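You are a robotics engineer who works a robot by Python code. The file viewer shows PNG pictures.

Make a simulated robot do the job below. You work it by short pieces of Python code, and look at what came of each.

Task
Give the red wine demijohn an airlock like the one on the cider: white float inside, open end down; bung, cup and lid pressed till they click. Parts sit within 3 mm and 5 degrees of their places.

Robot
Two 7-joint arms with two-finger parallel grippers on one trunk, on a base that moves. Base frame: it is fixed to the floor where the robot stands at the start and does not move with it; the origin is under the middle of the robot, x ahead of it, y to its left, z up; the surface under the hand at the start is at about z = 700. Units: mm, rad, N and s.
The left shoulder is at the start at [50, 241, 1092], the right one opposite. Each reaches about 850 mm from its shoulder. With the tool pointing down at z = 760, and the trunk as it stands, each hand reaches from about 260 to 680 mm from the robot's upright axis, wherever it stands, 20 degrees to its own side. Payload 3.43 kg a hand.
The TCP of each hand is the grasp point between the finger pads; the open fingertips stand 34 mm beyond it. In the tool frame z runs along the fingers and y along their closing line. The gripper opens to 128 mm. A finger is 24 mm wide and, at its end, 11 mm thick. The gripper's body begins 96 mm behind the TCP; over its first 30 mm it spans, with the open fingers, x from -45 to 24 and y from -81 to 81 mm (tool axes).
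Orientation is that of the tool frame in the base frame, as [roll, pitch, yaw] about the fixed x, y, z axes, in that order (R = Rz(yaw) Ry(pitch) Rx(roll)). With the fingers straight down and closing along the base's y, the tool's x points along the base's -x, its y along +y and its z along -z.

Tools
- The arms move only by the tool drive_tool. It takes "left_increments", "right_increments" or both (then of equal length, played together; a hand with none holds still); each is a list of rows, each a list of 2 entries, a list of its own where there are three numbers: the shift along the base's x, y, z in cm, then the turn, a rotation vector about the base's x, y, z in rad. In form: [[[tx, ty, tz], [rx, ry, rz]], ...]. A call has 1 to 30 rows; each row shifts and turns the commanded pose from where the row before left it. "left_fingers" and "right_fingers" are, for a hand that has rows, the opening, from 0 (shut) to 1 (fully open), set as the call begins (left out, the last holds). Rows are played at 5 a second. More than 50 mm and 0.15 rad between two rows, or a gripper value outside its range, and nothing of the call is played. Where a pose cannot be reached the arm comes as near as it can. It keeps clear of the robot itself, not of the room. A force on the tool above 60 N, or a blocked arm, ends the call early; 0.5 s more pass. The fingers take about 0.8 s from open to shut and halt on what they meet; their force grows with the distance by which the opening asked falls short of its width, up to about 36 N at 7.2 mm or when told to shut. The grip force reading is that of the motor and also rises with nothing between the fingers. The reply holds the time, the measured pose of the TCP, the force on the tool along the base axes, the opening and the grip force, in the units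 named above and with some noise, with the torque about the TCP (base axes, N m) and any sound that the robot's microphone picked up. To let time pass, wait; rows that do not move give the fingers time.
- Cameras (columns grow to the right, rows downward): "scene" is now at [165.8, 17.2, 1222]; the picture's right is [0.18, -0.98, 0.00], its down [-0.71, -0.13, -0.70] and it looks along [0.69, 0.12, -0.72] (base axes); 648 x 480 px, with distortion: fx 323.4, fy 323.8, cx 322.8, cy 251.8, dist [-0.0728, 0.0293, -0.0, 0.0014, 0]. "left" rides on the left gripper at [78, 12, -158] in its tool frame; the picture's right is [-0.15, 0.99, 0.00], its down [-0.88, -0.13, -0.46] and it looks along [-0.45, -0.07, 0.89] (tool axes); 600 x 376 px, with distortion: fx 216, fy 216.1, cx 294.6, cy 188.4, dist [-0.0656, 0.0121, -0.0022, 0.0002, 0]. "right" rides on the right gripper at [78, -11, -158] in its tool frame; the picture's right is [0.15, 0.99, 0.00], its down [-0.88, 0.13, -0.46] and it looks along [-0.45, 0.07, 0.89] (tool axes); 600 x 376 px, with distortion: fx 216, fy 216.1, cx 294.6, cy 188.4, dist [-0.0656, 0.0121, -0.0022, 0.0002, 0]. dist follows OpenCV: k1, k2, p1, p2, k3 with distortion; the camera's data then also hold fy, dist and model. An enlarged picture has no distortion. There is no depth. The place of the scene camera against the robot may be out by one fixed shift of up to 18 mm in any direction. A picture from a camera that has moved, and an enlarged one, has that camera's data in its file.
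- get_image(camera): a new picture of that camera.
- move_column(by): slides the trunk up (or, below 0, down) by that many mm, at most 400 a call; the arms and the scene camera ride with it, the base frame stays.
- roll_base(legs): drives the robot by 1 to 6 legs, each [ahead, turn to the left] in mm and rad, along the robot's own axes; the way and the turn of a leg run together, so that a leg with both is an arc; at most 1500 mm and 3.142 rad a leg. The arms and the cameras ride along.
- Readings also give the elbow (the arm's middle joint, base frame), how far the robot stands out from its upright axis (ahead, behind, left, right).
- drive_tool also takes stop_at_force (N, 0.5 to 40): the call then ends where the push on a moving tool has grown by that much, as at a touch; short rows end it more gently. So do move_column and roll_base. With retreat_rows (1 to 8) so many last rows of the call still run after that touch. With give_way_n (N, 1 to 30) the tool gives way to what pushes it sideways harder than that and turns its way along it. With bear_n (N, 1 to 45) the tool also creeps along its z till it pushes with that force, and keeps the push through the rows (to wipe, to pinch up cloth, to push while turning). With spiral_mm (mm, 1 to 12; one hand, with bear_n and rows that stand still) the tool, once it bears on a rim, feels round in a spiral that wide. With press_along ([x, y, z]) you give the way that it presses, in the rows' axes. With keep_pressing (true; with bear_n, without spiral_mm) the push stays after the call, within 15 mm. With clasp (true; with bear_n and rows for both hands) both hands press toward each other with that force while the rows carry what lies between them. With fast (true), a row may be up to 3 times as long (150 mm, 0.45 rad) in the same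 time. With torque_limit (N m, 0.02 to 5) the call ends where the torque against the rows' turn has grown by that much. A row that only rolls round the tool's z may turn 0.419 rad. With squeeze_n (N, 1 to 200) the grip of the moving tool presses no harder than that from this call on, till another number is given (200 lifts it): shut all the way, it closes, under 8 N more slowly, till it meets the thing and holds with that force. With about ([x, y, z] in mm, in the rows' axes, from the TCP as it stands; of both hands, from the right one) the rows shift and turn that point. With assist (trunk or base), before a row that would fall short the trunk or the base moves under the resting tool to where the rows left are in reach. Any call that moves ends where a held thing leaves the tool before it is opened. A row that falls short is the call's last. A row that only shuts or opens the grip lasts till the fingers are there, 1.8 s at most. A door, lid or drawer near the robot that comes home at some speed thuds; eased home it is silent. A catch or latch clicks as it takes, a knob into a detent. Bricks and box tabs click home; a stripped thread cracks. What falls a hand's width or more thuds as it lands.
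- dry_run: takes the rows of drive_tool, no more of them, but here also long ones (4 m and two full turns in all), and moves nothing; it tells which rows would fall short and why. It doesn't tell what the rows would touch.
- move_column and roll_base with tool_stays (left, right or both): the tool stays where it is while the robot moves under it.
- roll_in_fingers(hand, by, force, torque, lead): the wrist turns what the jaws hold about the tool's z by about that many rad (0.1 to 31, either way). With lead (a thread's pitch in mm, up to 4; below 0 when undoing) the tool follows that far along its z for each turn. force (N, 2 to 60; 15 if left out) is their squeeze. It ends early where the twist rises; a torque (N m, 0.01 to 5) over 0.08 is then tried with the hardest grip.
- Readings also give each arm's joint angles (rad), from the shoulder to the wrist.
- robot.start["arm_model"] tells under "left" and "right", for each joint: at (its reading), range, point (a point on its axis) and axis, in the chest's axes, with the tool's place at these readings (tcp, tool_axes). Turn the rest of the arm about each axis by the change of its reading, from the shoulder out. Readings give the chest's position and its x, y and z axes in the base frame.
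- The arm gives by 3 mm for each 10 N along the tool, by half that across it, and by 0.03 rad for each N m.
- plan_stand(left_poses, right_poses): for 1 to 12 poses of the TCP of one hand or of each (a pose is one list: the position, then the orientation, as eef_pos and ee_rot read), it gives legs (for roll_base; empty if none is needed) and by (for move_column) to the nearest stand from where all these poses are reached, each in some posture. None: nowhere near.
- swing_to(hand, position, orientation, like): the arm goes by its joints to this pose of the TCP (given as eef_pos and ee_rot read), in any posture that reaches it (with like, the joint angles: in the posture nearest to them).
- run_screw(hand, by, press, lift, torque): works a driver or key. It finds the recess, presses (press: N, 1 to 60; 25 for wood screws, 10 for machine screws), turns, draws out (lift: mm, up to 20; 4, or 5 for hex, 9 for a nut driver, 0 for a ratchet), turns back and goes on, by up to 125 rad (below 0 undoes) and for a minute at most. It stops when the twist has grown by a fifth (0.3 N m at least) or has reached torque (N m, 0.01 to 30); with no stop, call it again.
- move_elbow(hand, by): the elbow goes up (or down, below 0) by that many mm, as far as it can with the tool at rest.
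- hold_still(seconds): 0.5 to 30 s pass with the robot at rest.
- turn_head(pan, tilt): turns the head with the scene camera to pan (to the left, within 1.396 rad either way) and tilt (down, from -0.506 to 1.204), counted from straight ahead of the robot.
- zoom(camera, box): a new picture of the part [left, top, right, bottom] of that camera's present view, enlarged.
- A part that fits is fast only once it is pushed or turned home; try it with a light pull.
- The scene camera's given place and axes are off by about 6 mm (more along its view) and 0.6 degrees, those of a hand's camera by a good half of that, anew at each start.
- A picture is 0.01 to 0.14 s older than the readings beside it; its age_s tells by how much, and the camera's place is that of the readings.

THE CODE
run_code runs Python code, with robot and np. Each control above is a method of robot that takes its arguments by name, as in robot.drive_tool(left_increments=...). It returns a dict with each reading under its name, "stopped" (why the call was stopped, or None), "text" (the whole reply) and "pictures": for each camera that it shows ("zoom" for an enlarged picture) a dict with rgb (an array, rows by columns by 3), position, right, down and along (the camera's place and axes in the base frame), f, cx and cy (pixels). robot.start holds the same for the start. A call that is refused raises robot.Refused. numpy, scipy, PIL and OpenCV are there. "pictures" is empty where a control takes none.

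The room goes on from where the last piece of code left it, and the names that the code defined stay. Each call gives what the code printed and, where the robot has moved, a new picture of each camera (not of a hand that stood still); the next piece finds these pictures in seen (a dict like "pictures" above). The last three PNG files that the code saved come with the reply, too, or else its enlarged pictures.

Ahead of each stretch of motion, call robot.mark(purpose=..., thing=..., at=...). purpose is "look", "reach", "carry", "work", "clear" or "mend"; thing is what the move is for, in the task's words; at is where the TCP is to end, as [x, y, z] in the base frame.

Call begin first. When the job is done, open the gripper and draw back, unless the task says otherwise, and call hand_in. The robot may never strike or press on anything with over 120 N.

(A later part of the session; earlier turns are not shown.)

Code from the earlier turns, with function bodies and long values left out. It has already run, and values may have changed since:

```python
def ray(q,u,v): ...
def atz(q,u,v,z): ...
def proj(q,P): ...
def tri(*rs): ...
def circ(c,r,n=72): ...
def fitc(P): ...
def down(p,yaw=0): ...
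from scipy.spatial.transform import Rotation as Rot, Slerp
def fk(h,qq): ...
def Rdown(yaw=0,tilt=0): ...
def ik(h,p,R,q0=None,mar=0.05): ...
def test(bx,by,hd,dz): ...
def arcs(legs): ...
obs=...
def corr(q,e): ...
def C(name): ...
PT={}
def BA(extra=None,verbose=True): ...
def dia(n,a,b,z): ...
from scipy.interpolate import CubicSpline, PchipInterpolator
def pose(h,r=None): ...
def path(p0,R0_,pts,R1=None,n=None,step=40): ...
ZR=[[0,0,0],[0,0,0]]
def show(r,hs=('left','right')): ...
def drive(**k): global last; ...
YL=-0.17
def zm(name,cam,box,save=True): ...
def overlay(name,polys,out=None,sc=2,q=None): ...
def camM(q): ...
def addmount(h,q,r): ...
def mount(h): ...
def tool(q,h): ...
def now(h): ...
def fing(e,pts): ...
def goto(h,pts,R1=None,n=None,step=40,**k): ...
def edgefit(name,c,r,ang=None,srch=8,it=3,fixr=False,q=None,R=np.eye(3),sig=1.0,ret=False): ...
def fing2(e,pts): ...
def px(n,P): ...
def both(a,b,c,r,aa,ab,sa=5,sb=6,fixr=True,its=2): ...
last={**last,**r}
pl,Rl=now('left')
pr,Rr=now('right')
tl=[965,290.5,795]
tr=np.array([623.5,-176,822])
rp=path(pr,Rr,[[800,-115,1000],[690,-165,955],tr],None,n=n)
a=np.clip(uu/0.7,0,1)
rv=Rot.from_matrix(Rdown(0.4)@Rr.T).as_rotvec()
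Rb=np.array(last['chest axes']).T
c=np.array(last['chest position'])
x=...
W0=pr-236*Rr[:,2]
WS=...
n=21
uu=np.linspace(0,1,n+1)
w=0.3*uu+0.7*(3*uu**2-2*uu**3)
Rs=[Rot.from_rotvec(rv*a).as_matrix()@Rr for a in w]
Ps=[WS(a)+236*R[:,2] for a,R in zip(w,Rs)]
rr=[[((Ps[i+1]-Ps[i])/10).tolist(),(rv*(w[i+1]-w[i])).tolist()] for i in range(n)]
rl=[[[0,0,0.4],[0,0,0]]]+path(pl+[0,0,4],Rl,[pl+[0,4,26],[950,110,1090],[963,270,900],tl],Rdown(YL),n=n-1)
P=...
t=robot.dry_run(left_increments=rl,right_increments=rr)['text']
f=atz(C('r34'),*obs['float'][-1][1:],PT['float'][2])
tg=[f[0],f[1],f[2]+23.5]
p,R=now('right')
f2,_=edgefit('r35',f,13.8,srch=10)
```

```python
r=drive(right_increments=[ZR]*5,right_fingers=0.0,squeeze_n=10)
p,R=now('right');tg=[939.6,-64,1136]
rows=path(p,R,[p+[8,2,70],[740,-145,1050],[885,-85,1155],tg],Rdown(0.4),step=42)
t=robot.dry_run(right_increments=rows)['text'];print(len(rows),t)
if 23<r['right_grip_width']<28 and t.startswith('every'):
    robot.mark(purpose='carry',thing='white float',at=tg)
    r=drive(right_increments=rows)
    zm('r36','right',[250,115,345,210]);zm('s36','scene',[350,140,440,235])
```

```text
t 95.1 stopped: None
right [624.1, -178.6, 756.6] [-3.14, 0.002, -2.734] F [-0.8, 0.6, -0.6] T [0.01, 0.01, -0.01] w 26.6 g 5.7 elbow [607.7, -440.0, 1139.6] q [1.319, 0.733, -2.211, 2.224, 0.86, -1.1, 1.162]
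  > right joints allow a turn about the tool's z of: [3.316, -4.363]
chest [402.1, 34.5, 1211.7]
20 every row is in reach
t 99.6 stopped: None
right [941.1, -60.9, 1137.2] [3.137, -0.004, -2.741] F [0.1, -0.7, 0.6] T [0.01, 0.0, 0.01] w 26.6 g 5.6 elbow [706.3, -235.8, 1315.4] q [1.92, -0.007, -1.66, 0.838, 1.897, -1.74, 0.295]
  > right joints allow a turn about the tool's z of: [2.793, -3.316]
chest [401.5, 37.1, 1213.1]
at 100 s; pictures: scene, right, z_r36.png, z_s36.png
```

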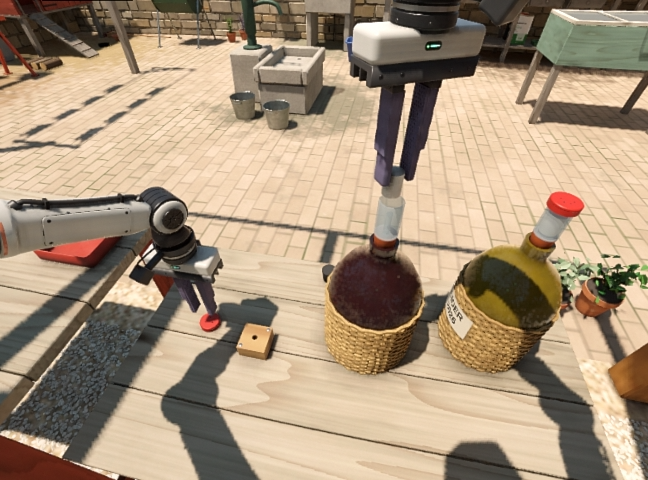

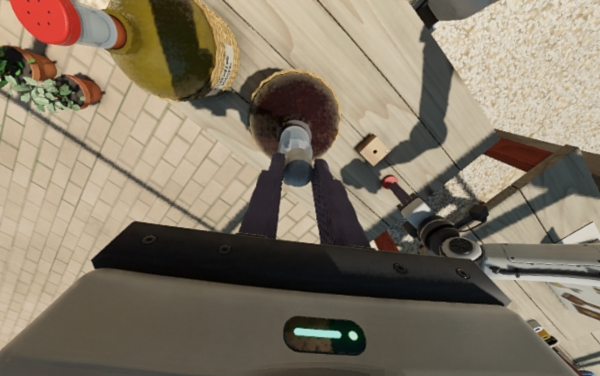

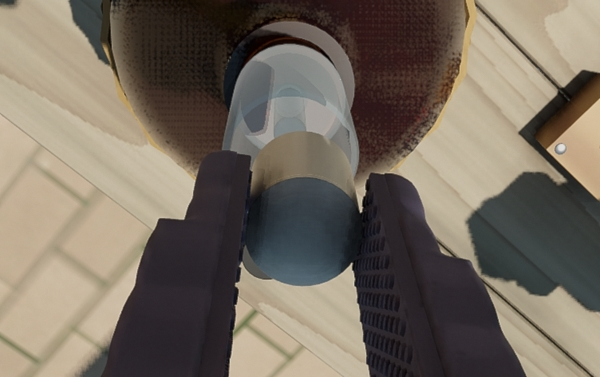

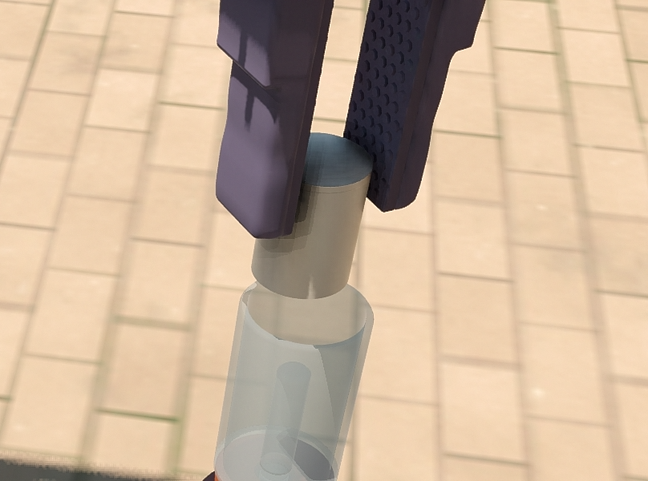

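```python
p,R=now('right');print(p)
ft=both('r36','s36',p+R@[-1,0,21.4],13.5,[(-30,80),(150,260)],[(170,370)],its=2)
fb=both('r36','s36',p+R@[-1,0,55.4],13.5,[(140,270)],[(90,250)],its=2)
zm('s36b','scene',[355,180,425,260],save=False)
ct,_=edgefit('s36b',[940.3,-63.8,1067.3],18.9,srch=6,ang=[(40,110),(230,300)],fixr=True)
cti,_=edgefit('s36b',[940.3,-63.8,1067.3],16.8,srch=4,ang=[(90,250)])
cb=both('r36','s36b',np.array([940.3,-63.8,1007.3]),18.9,[(130,280)],[(90,250)],its=2)
for n in('r36','s36'):
    overlay(n,[(circ(ft,13.5),(0,255,0)),(circ(fb,13.5),(255,255,0)),(circ(cb+[0,0,60],18.9),(255,0,0)),(circ(cb,18.9),(255,0,0))])
```

```text
[ 941.05329642  -60.20858776 1136.46105302]
r36 c [ 941.73  -60.1  1115.06] d 27.0 inl 0.92 px [302.9 232.8]
s36 c [ 943.08  -60.67 1115.06] d 27.0 inl 0.75 px [320.3 158.6]
r36 c [ 941.41  -60.36 1116.03] d 27.0 inl 0.92 px [302.7 232.8]
s36 c [ 941.47  -60.21 1116.03] d 27.0 inl 0.7 px [320.1 158.6]
  -> [ 941.47  -60.28 1115.99] [0.08 0.08]
r36 c [ 941.27  -60.16 1081.06] d 27.0 inl 0.93 px [301.  180.8]
s36 c [ 941.57  -60.24 1081.06] d 27.0 inl 0.98 px [299.5 269.8]
r36 c [ 941.22  -60.2  1081.29] d 27.0 inl 0.91 px [300.9 180.8]
s36 c [ 941.25  -60.16 1081.29] d 27.0 inl 0.98 px [299.5 269.8]
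  -> [ 941.24  -60.18 1081.28] [0.02 0.02]
s36b c [ 941.42  -64.12 1067.3 ] d 37.8 inl 0.77 px [334.3 127.5]
s36b c [ 940.51  -63.45 1067.3 ] d 34.84 inl 0.52 px [332.  129.8]
r36 c [ 940.55  -63.93 1007.3 ] d 37.8 inl 1.0 px [288.7 100.4]
s36b c [ 941.21  -64.08 1007.3 ] d 37.8 inl 0.81 px [297.7 317.6]
r36 c [ 940.46  -63.99 1007.94] d 37.8 inl 1.0 px [288.7 100.6]
s36b c [ 940.48  -63.95 1007.94] d 37.8 inl 0.81 px [297.9 317.6]
  -> [ 940.48  -63.97 1007.93] [0.02 0.02]
at 100 s; pictures: o_r36.png, o_s36.png
```

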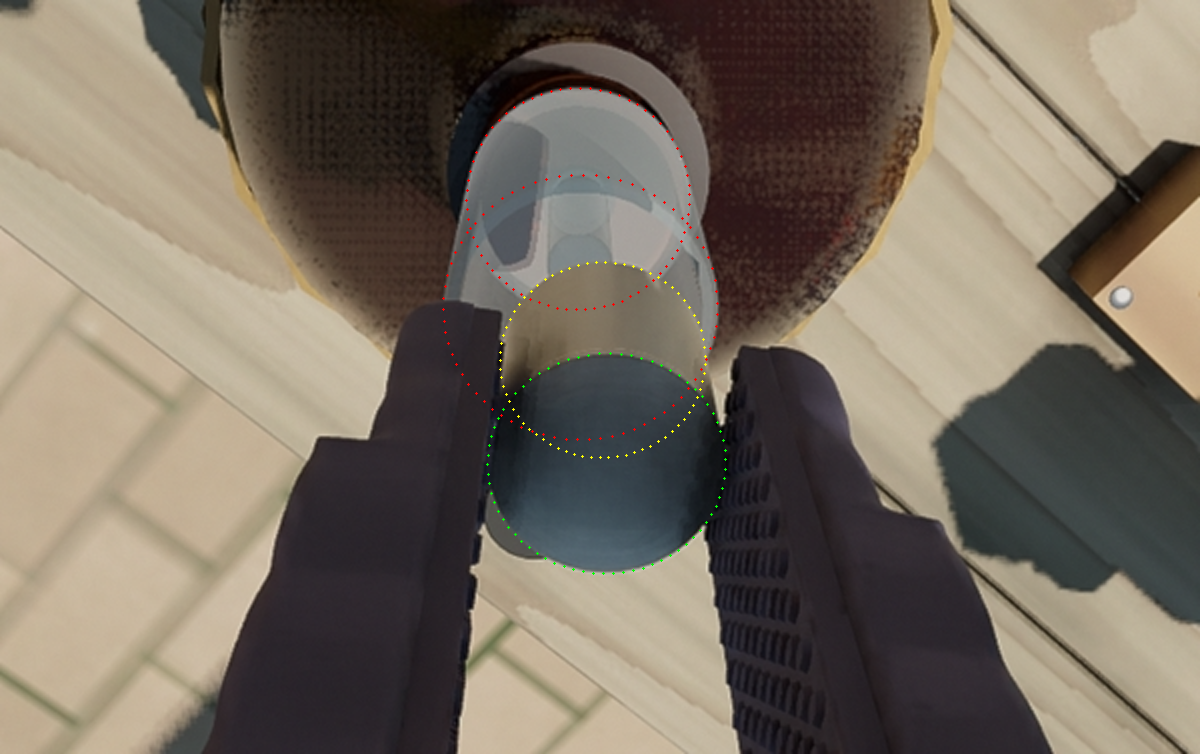

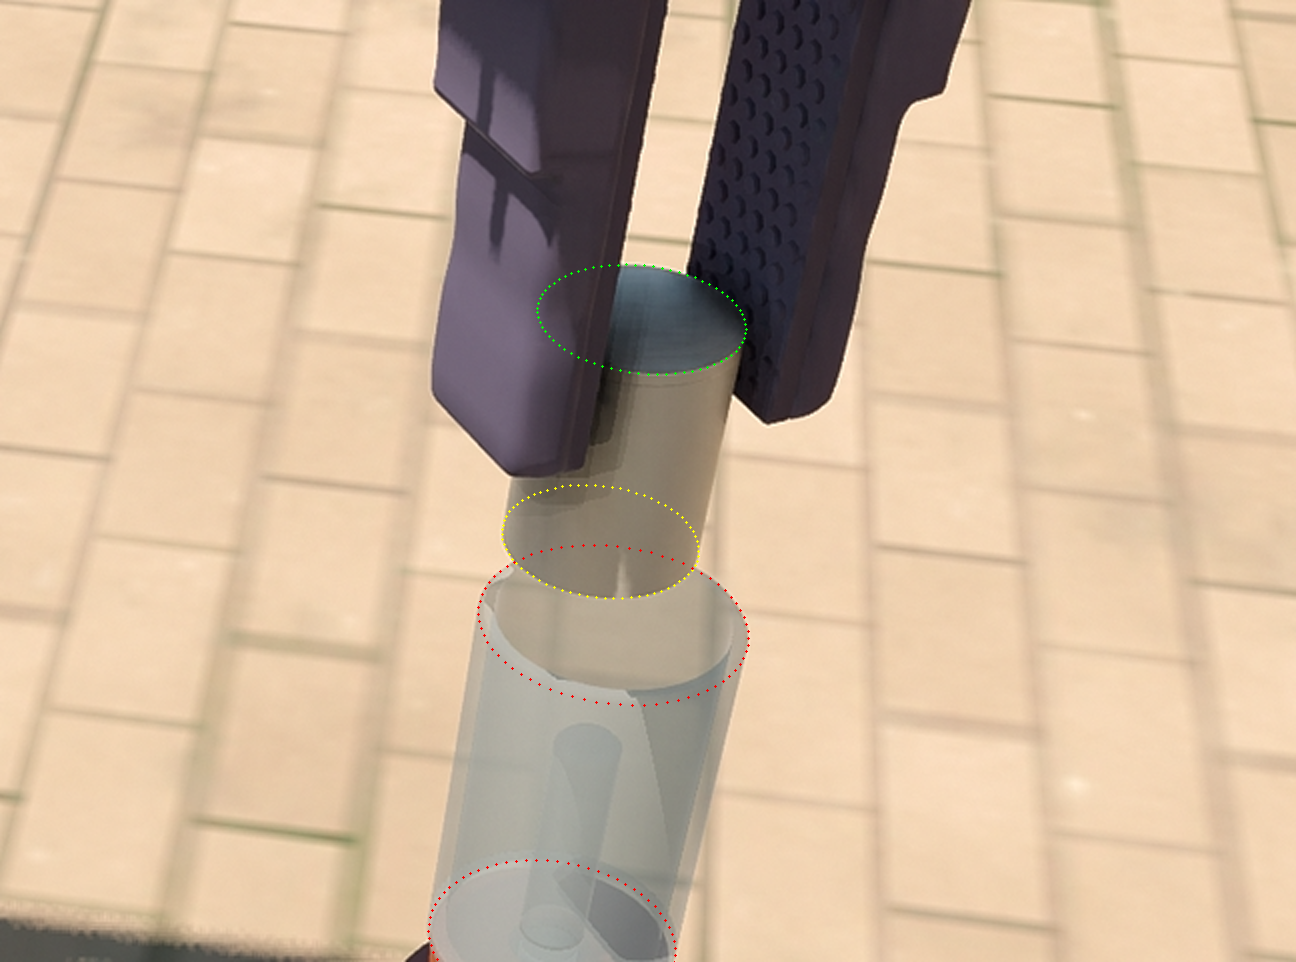

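```python
robot.mark(purpose='carry',thing='white float',at=[940.3,-64.5,1105])
r=drive(right_increments=[[[-0.035,-0.19,-0.45],[0,0,0]]]*2)
def float_off(k):
    zm(f'r{k}','right',[250,115,345,210],save=False);zm(f's{k}','scene',[350,155,440,255])
    p,R=now('right')
    fb=both(f'r{k}',f's{k}',p+R@[-.4,0,55.2],13.5,[(140,270)],[(90,250)],its=1)
    cb=both(f'r{k}',f's{k}',np.array([940.5,-64,1007.9]),18.9,[(130,280)],[(90,250)],its=1)
    print('offset',(cb-fb).round(2),'tips above rim',p[2]-34-cb[2]-60);return cb-fb
d=float_off(37)
```

```text
t 100.2 stopped: None
right [941.4, -65.4, 1128.0] [3.138, -0.001, -2.745] F [0.2, -0.9, 0.9] T [0.0, 0.02, 0.03] w 26.6 g 6.0 elbow [701.9, -242.3, 1310.9] q [1.906, 0.021, -1.662, 0.881, 1.887, -1.721, 0.309]
  > right joints allow a turn about the tool's z of: [2.793, -3.316]
chest [401.6, 37.0, 1213.1]
r37 c [ 940.94  -64.71 1072.97] d 27.0 inl 0.95 px [301.  180.8]
s37 c [ 940.32  -65.2  1072.97] d 27.0 inl 0.91 px [314. 210.]
  -> [ 940.8   -64.99 1072.84] [0.35 0.35]
r37 c [ 940.48  -63.17 1007.9 ] d 37.8 inl 1.0 px [302.3 115.3]
s37 c [ 940.58  -63.83 1007.9 ] d 37.8 inl 0.83 px [277.4 374.7]
  -> [ 940.24  -63.49 1008.37] [0.26 0.26]
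offset [ -0.56   1.51 -64.47] tips above rim 25.806112617404438
at 100 s; pictures: scene, right, z_s37.png
```

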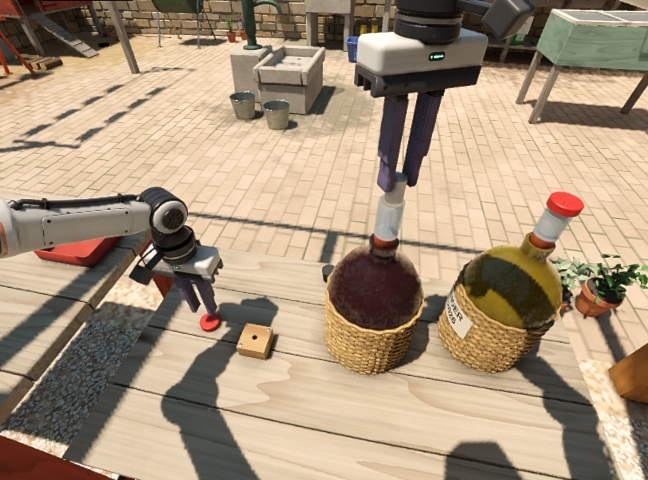

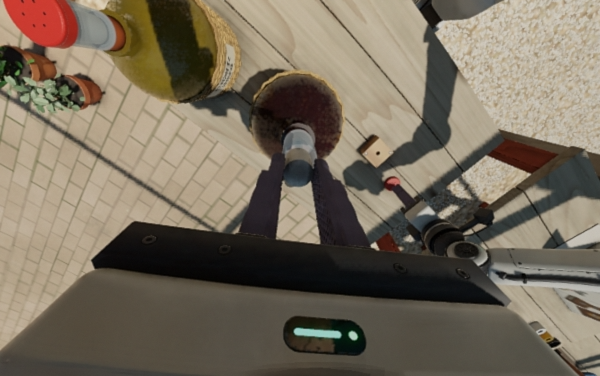

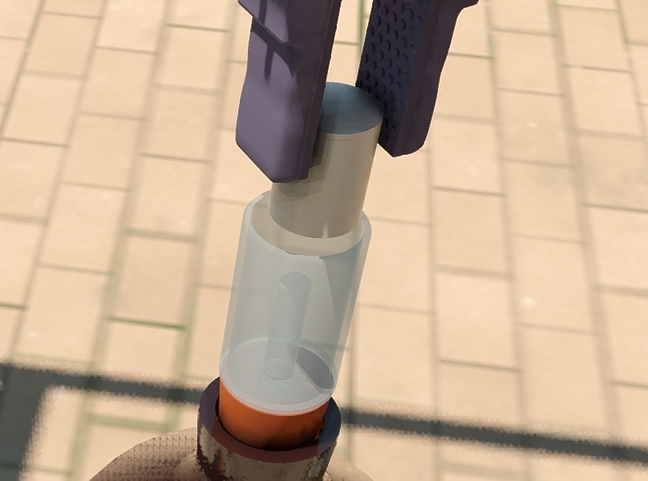

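```python
r=drive(right_increments=[[[-0.02,0.05,-0.45],[0,0,0]]]*2+[[[0,0,-0.45],[0,0,0]]]*3,stop_at_force=4)
d=float_off(38)
```

```text
t 101.7 stopped: None
right [940.8, -64.9, 1106.0] [3.138, -0.003, -2.743] F [-0.1, 0.1, 0.4] T [-0.03, -0.01, -0.02] w 26.6 g 5.9 elbow [705.3, -251.6, 1306.0] q [1.883, 0.038, -1.695, 0.932, 1.892, -1.67, 0.328]
  > right joints allow a turn about the tool's z of: [2.793, -3.316]
chest [401.6, 37.1, 1213.4]
r38 c [ 939.25  -65.33 1049.55] d 27.0 inl 0.91 px [300.7 180.8]
s38 c [ 941.49  -64.94 1049.55] d 27.0 inl 0.63 px [300.4 271.7]
  -> [ 939.22  -64.99 1050.88] [0.67 0.67]
r38 c [ 939.    -64.48 1007.9 ] d 37.8 inl 1.0 px [301.3 135.5]
s38 c [ 940.6   -63.92 1007.9 ] d 37.8 inl 0.85 px [277.8 375.4]
  -> [ 939.07  -64.11 1008.87] [0.6 0.6]
offset [ -0.15   0.89 -42.01] tips above rim 1.8835434987230428
at 102 s; pictures: scene, right, z_s38.png
```

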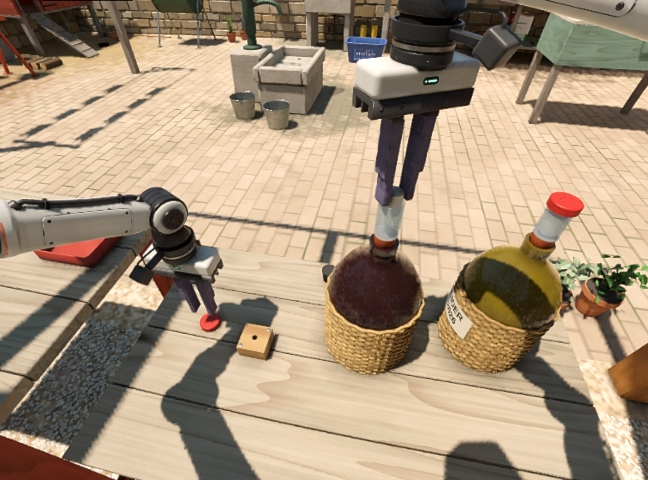

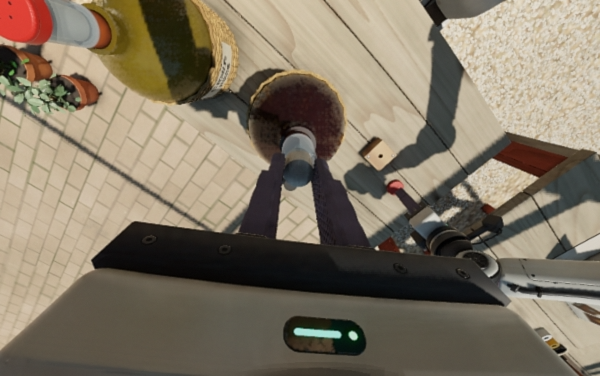

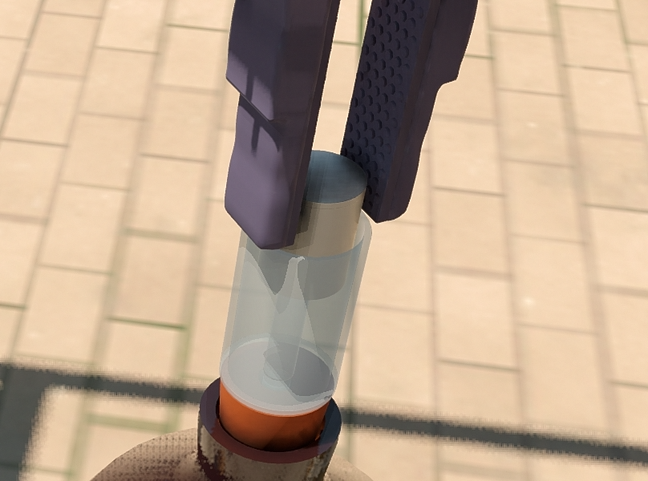

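```python
robot.mark(purpose='clear',thing='white float',at=[941,-65,1106])
r=drive(right_increments=[ZR],right_fingers=0.36)
zm('r39','right',[255,120,340,200]);zm('s39','scene',[355,180,425,260])
```

```text
t 102.4 stopped: None
right [940.7, -65.0, 1106.0] [3.138, -0.003, -2.743] F [0.9, 0.4, 0.9] T [-0.01, -0.02, -0.01] w 46.4 g 0.0 elbow [705.3, -251.6, 1306.0] q [1.883, 0.038, -1.695, 0.932, 1.892, -1.67, 0.328]
  > right joints allow a turn about the tool's z of: [2.793, -3.316]
chest [401.5, 37.1, 1213.4]
at 102 s; pictures: scene, right, z_r39.png, z_s39.png
```

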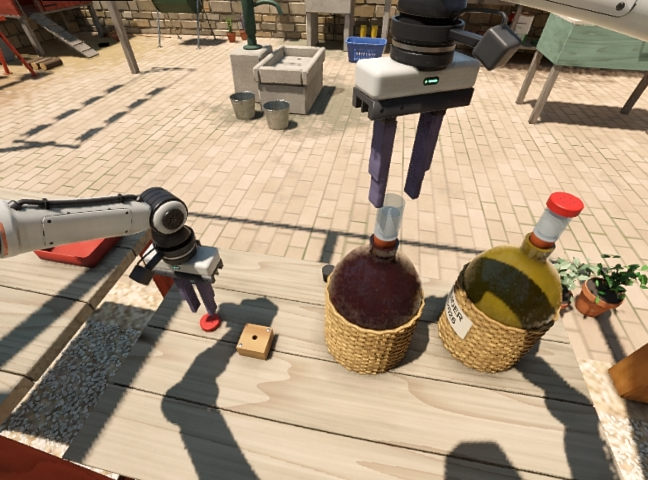

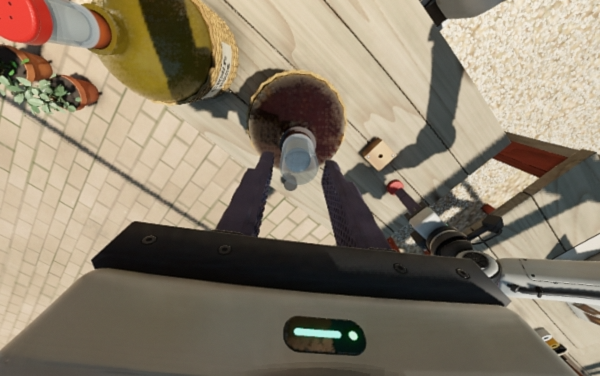

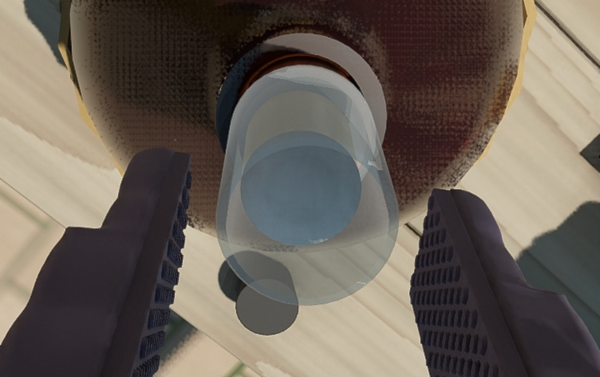

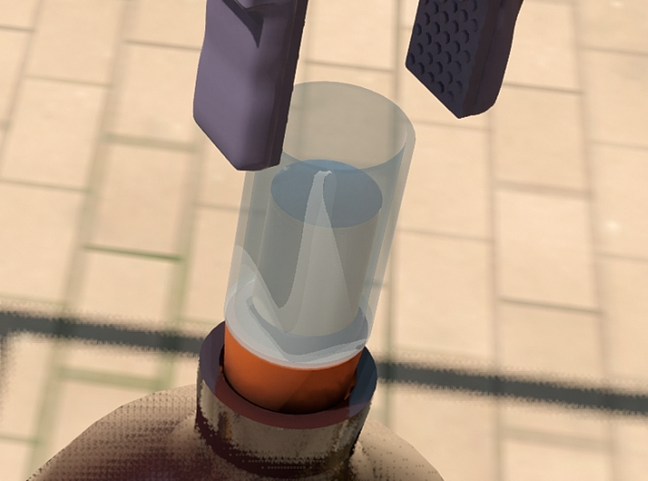

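```python
f0,_=tri(ray(C('r39'),301,188),ray(C('s39'),326,193));print(f0)
ft=both('r39','s39',f0,13.5,[(0,360)],[(0,360)],sa=4,sb=4,its=2)
cb=both('r39','s39',np.array([939.2,-64,1008.5]),18.9,[(130,280)],[(90,250)],its=2)
ct=both('r39','s39',cb+[0,0,60],18.9,[(-40,90)],[(-80,40)],its=2)
print('float top - cup base',(ft-cb).round(2),'cup axis',(ct-cb).round(2))
overlay('s39',[(circ(ft,13.5),(0,255,0)),(circ(ft-[0,0,34.7],13.5),(255,255,0)),(circ(cb,18.9),(255,0,0))])
overlay('r39',[(circ(ft,13.5),(0,255,0)),(circ(ft-[0,0,34.7],13.5),(255,255,0)),(circ(cb,18.9),(255,0,0))])
cl=PT['ciderlid'];h=ft[2]-cb[2]
overlay('s1_cider',[(circ([cl[0],cl[1],1007.3],18.9),(255,0,0)),(circ([cl[0],cl[1],1007.3+h],13.5),(0,255,0)),(circ([cl[0],cl[1],1007.3+h-34.7],13.5),(255,255,0)),(circ(cl,21.5),(0,255,255))])
```

```text
[ 939.03129465  -65.16392912 1049.52184999]
r39 c [ 939.03  -65.7  1049.52] d 27.0 inl 0.98 px [300.4 189.4]
s39 c [ 939.79  -64.75 1049.52] d 27.0 inl 0.93 px [326.2 192.5]
r39 c [ 939.03  -65.69 1049.49] d 27.0 inl 0.98 px [300.4 189.4]
s39 c [ 939.83  -64.75 1049.49] d 27.0 inl 0.92 px [326.2 192.5]
  -> [ 939.34  -65.18 1049.5 ] [0.57 0.57]
r39 c [ 939.11  -64.5  1008.5 ] d 37.8 inl 1.0 px [301.7 138.2]
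s39 c [ 939.98  -63.71 1008.5 ] d 37.8 inl 0.87 px [297.4 318.1]
r39 c [ 939.06  -64.53 1008.73] d 37.8 inl 1.0 px [301.7 138.3]
s39 c [ 939.7   -63.65 1008.73] d 37.8 inl 0.87 px [297.5 318.2]
  -> [ 939.34  -64.06 1008.72] [0.52 0.52]
r39 c [ 938.64  -64.73 1068.72] d 37.8 inl 1.0 px [306.9 222. ]
s39 c [ 940.02  -63.37 1068.72] d 37.8 inl 0.88 px [332.8 127.2]
r39 c [ 938.6   -64.75 1068.81] d 37.8 inl 1.0 px [306.9 221.9]
s39 c [ 939.88  -63.33 1068.81] d 37.8 inl 0.88 px [332.8 127.2]
  -> [ 939.1   -63.96 1068.81] [0.88 0.88]
float top - cup base [ 1.000e-02 -1.110e+00  4.078e+01] cup axis [-0.24  0.1  60.09]
at 102 s; pictures: o_s39.png, o_r39.png, o_s1_cider.png
```

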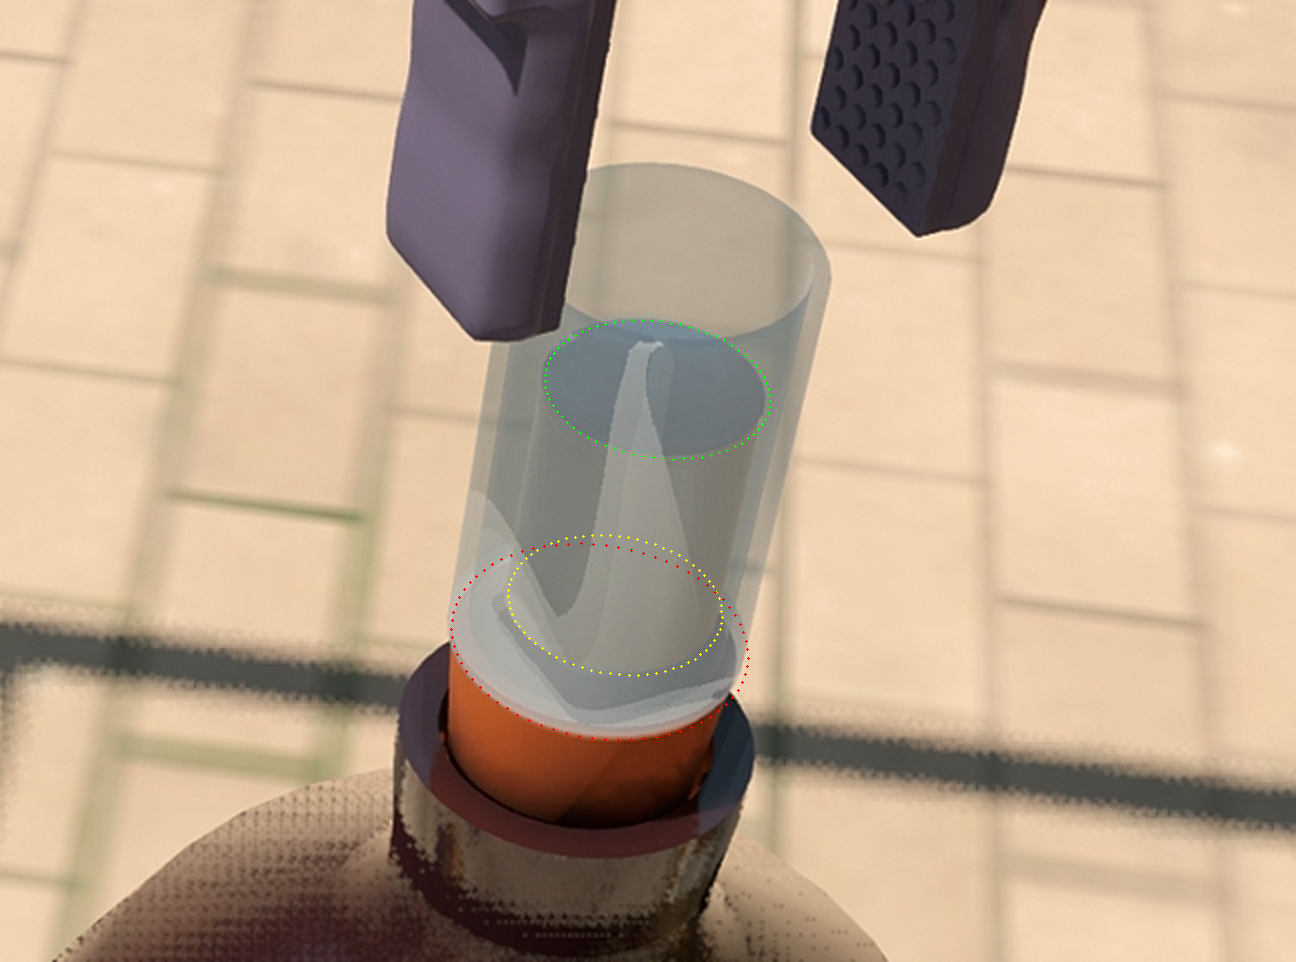

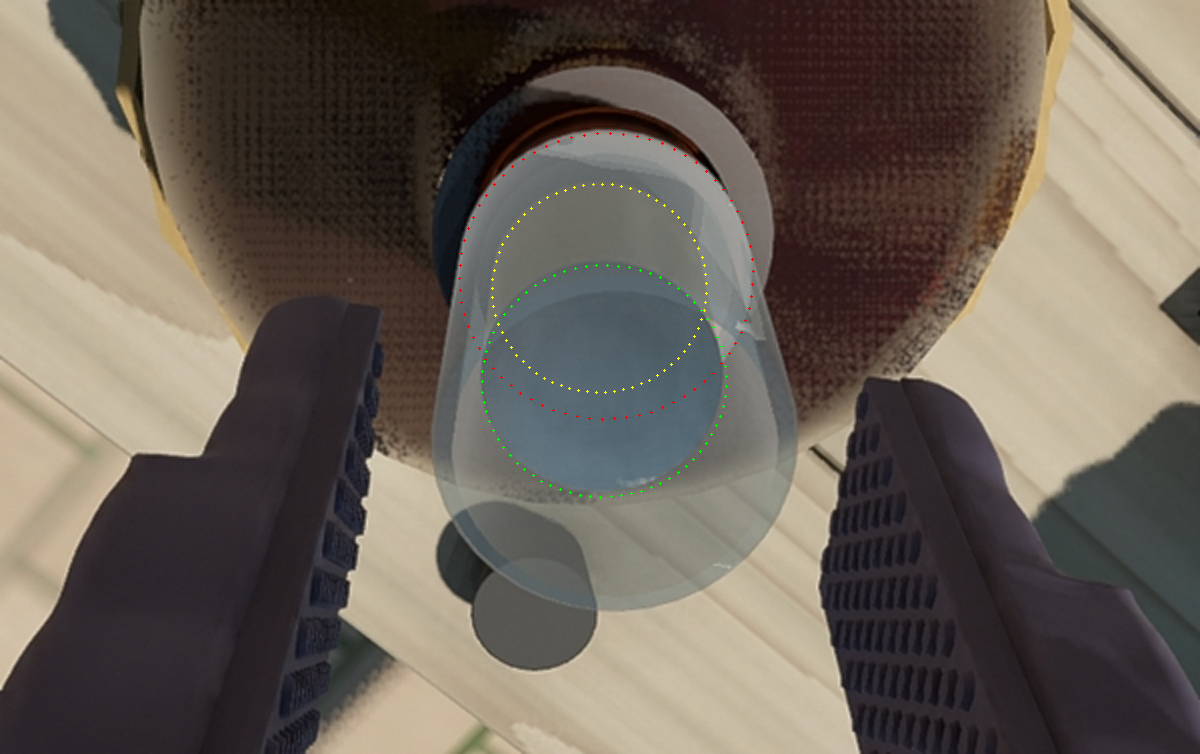

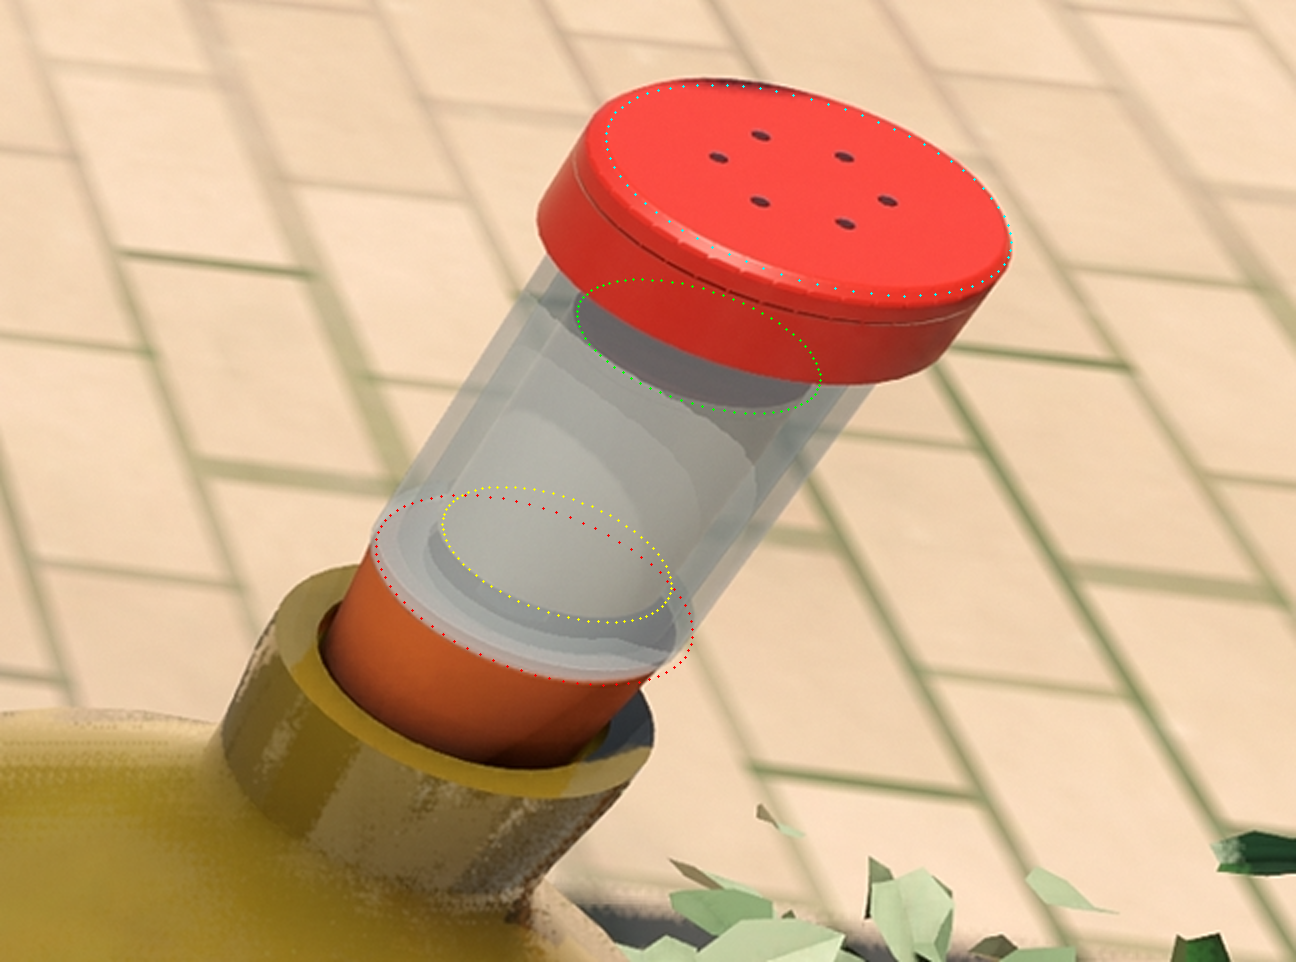

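```python
pl,Rl=now('left');pr,Rr=now('right')
ld=atz(C('l34'),*obs['lid'][-1][1:],PT['lid'][2]);print(ld,pl)
tl=[ld[0],ld[1],739.5];n=11
rl=[ZR]*3+path(pl,Rl,[tl],Rdown(YL),n=n-3)
rr=path(pr,Rr,[pr+[-8,-3,24],[840,-125,1140],[700,-215,1100]],None,n=n)
print(robot.dry_run(left_increments=rl,right_increments=rr)['text'])
robot.mark(purpose='reach',thing='lid',at=np.round(tl).tolist())
r=drive(left_increments=rl,right_increments=rr,left_fingers=0.52)
zm('l40','left',[240,130,355,210]);zm('s40','scene',[175,285,245,350])
p,R=now('left');print(p)
```

```text
[965.44887987 290.78725963 713.70443788] [963.84758679 289.59760249 792.47692898]
every row is in reach
t 105.1 stopped: None
left [963.2, 289.6, 738.4] [-3.141, -0.001, 2.968] F [-0.3, 0.5, 0.5] T [0.02, 0.0, 0.0] w 65.9 g 0.1 elbow [744.6, 428.9, 1125.1] q [1.218, 0.752, -1.787, 1.166, 1.501, -1.052, 0.45]
right [702.3, -214.9, 1099.1] [3.138, 0.001, -2.743] F [0.2, -0.5, 0.0] T [0.01, -0.01, 0.0] w 46.4 g 0.1 elbow [552.2, -471.1, 1303.4] q [2.051, 0.93, -1.653, 2.185, 1.981, -1.653, 0.698]
  > left joints allow a turn about the tool's z of: [3.316, -2.443]
  > right joints allow a turn about the tool's z of: [2.618, -3.84]
chest [401.9, 36.7, 1211.4]
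[966.06132582 290.86714169 738.72448716]
at 105 s; pictures: scene, right, left, z_l40.png, z_s40.png
```

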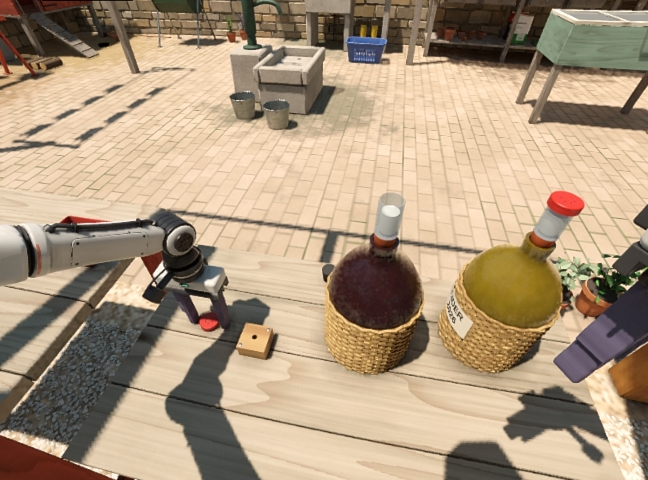

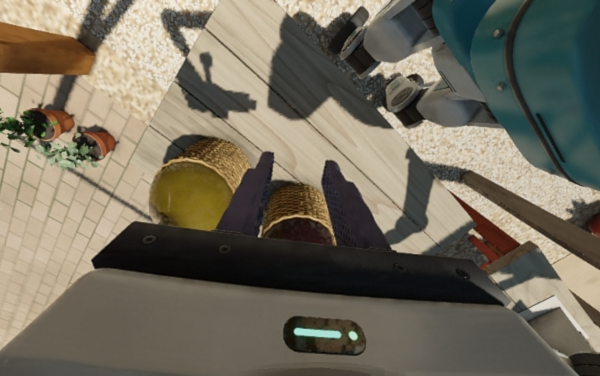

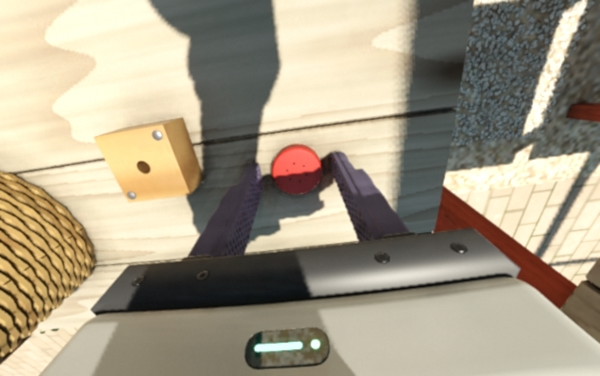

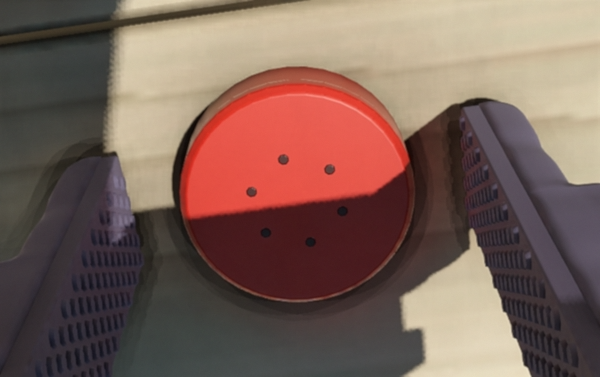

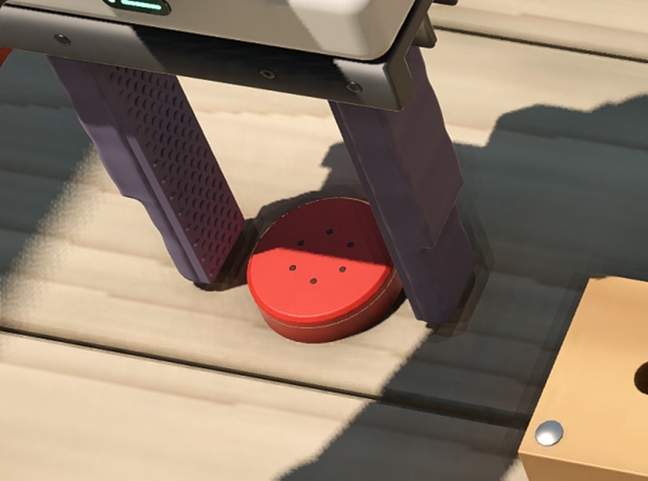

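```python
lt,e=tri(ray(C('l40'),297.1,201.1),ray(C('s40'),np.mean([329.5,350.5,342.5,313.5,292,300.5]),np.mean([231.5,244,269,281,268,243])))
print(lt,e,R.T@(lt-p),R.T@(atz(C('l40'),297.1,201.1,713.7)-p))
r=drive(left_increments=[ZR]*5,left_fingers=0.0,squeeze_n=16)
p,R=now('left');tg=[940.5,-63.3,1120]
rows=path(p,R,[p+[-1,-3,80],[955,200,1020],[945,30,1140],tg],Rdown(YL),step=42)
t=robot.dry_run(left_increments=rows)['text'];print(len(rows),t)
if 41<r['left_grip_width']<47 and t.startswith('every'):
    robot.mark(purpose='carry',thing='lid',at=tg)
    r=drive(left_increments=rows)
    zm('l41','left',[245,115,345,210]);zm('s41','scene',[350,155,440,255])
```

```text
[966.23144162 290.66795416 713.13588026] [np.float64(0.5603806516382447), np.float64(0.5603806516383568)] [-0.22594234 -0.17044059 25.58838249] [ 6.05209264e-01 -8.18721166e-03  2.50250748e+01]
t 107.6 stopped: None
left [963.3, 289.7, 738.3] [-3.141, -0.002, 2.978] F [-0.3, 0.1, 0.5] T [0.03, -0.04, 0.0] w 45.0 g 13.2 elbow [744.6, 428.9, 1125.1] q [1.218, 0.752, -1.787, 1.164, 1.501, -1.052, 0.459]
  > left joints allow a turn about the tool's z of: [3.316, -2.443]
chest [401.8, 36.7, 1211.4]
21 every row is in reach
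t 112.2 stopped: None
left [938.4, -61.6, 1120.2] [-3.14, -0.005, 2.97] F [-0.8, -0.5, -0.3] T [0.02, -0.02, 0.02] w 45.0 g 13.9 elbow [774.3, 182.9, 1298.6] q [1.857, -0.049, -1.578, 0.824, 1.801, -1.749, 0.881]
  > left joints allow a turn about the tool's z of: [3.84, -2.094]
chest [401.8, 36.0, 1212.0]
at 112 s; pictures: scene, left, z_l41.png, z_s41.png
```

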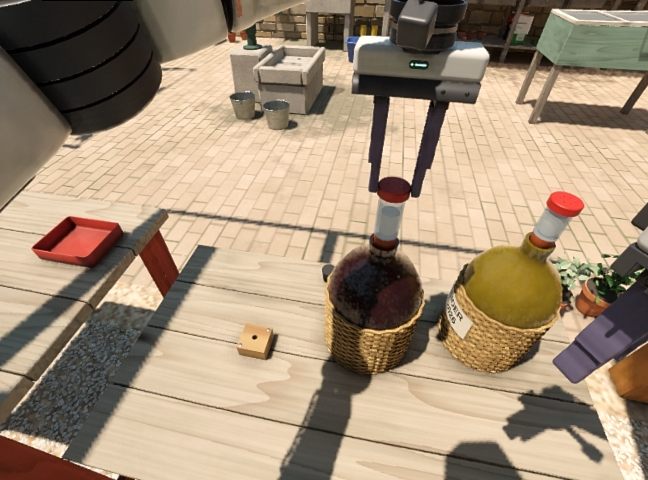

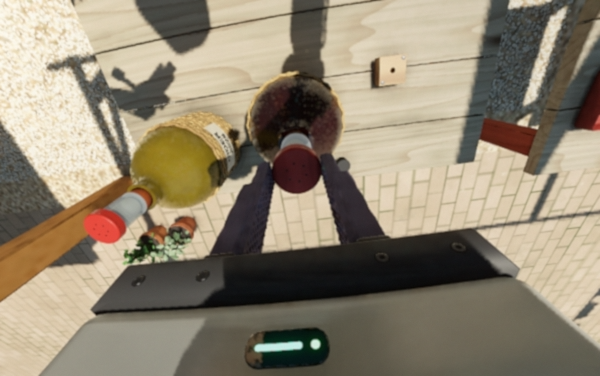

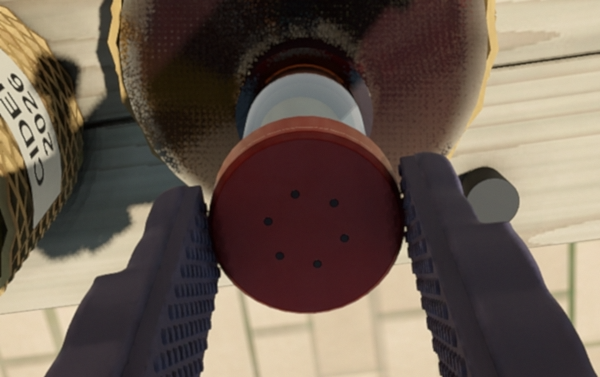

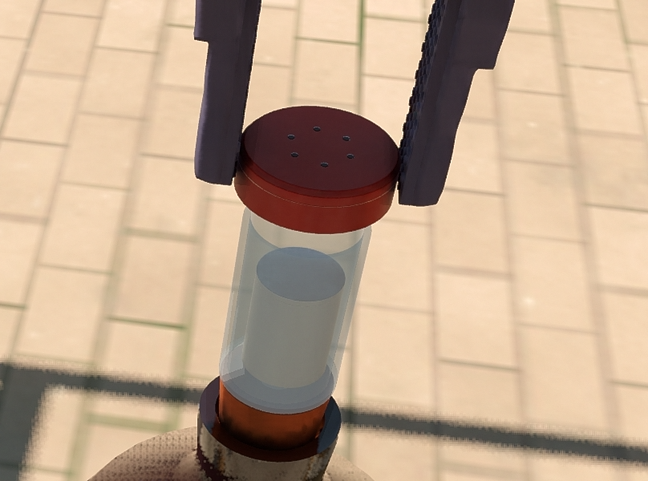

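```python
p,R=now('left');print(p,R[:,2])
HL=(np.mean([295,334,344.5,317.5,280,268.5]),np.mean([194.5,203,238,264,255.5,221]))
lt,e=tri(ray(C('l41'),*HL),ray(C('s41'),np.mean([317.5,346,350.5,324.5,295,291]),np.mean([129,138,156.5,165,155.5,137])))
print(lt,e,R.T@(lt-p));LT=R.T@(lt-p)
lb=both('l41','s41',lt-[0,0,13],22.9,[(110,230)],[(90,250)],its=2)
cb=both('l41','s41',np.array([940,-63.6,1008]),18.9,[(110,230)],[(90,250)],its=2)
print('offset top',(cb-lt).round(2),'bottom',(cb-lb).round(2))
for n in('l41','s41'):
    overlay(n,[(circ(lt,21),(0,255,0)),(circ(lb,22.9),(255,255,0)),(circ(cb+[0,0,60],18.9),(0,255,255)),(circ(cb,18.9),(0,255,255))])
```

```text
[ 939.4459097   -62.82612585 1121.78107035] [-4.54245343e-03 -7.50906201e-04 -9.99989401e-01]
[ 939.44772448  -63.33433947 1094.86991861] [np.float64(0.1599509411787507), np.float64(0.15995094117873956)] [-0.20612979 -0.4594024  26.91123989]
l41 c [ 939.02  -63.22 1081.87] d 45.8 inl 0.98 px [305.5 207.2]
s41 c [ 939.15  -63.23 1081.87] d 45.8 inl 1.0 px [312.6 185.7]
l41 c [ 938.99  -63.21 1081.98] d 45.8 inl 0.98 px [305.5 207.2]
s41 c [ 939.    -63.18 1081.98] d 45.8 inl 1.0 px [312.6 185.6]
  -> [ 939.    -63.19 1081.98] [0.01 0.01]
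l41 c [ 941.26  -64.14 1008.  ] d 37.8 inl 1.0 px [303.9 131. ]
s41 c [ 940.52  -63.72 1008.  ] d 37.8 inl 0.89 px [277.  373.5]
l41 c [ 941.44  -64.21 1007.07] d 37.8 inl 1.0 px [303.9 130.8]
s41 c [ 941.5   -63.97 1007.07] d 37.8 inl 0.91 px [277.  373.6]
  -> [ 941.46  -64.09 1007.09] [0.12 0.12]
offset top [  2.01  -0.75 -87.78] bottom [  2.46  -0.89 -74.89]
at 112 s; pictures: o_l41.png, o_s41.png
```

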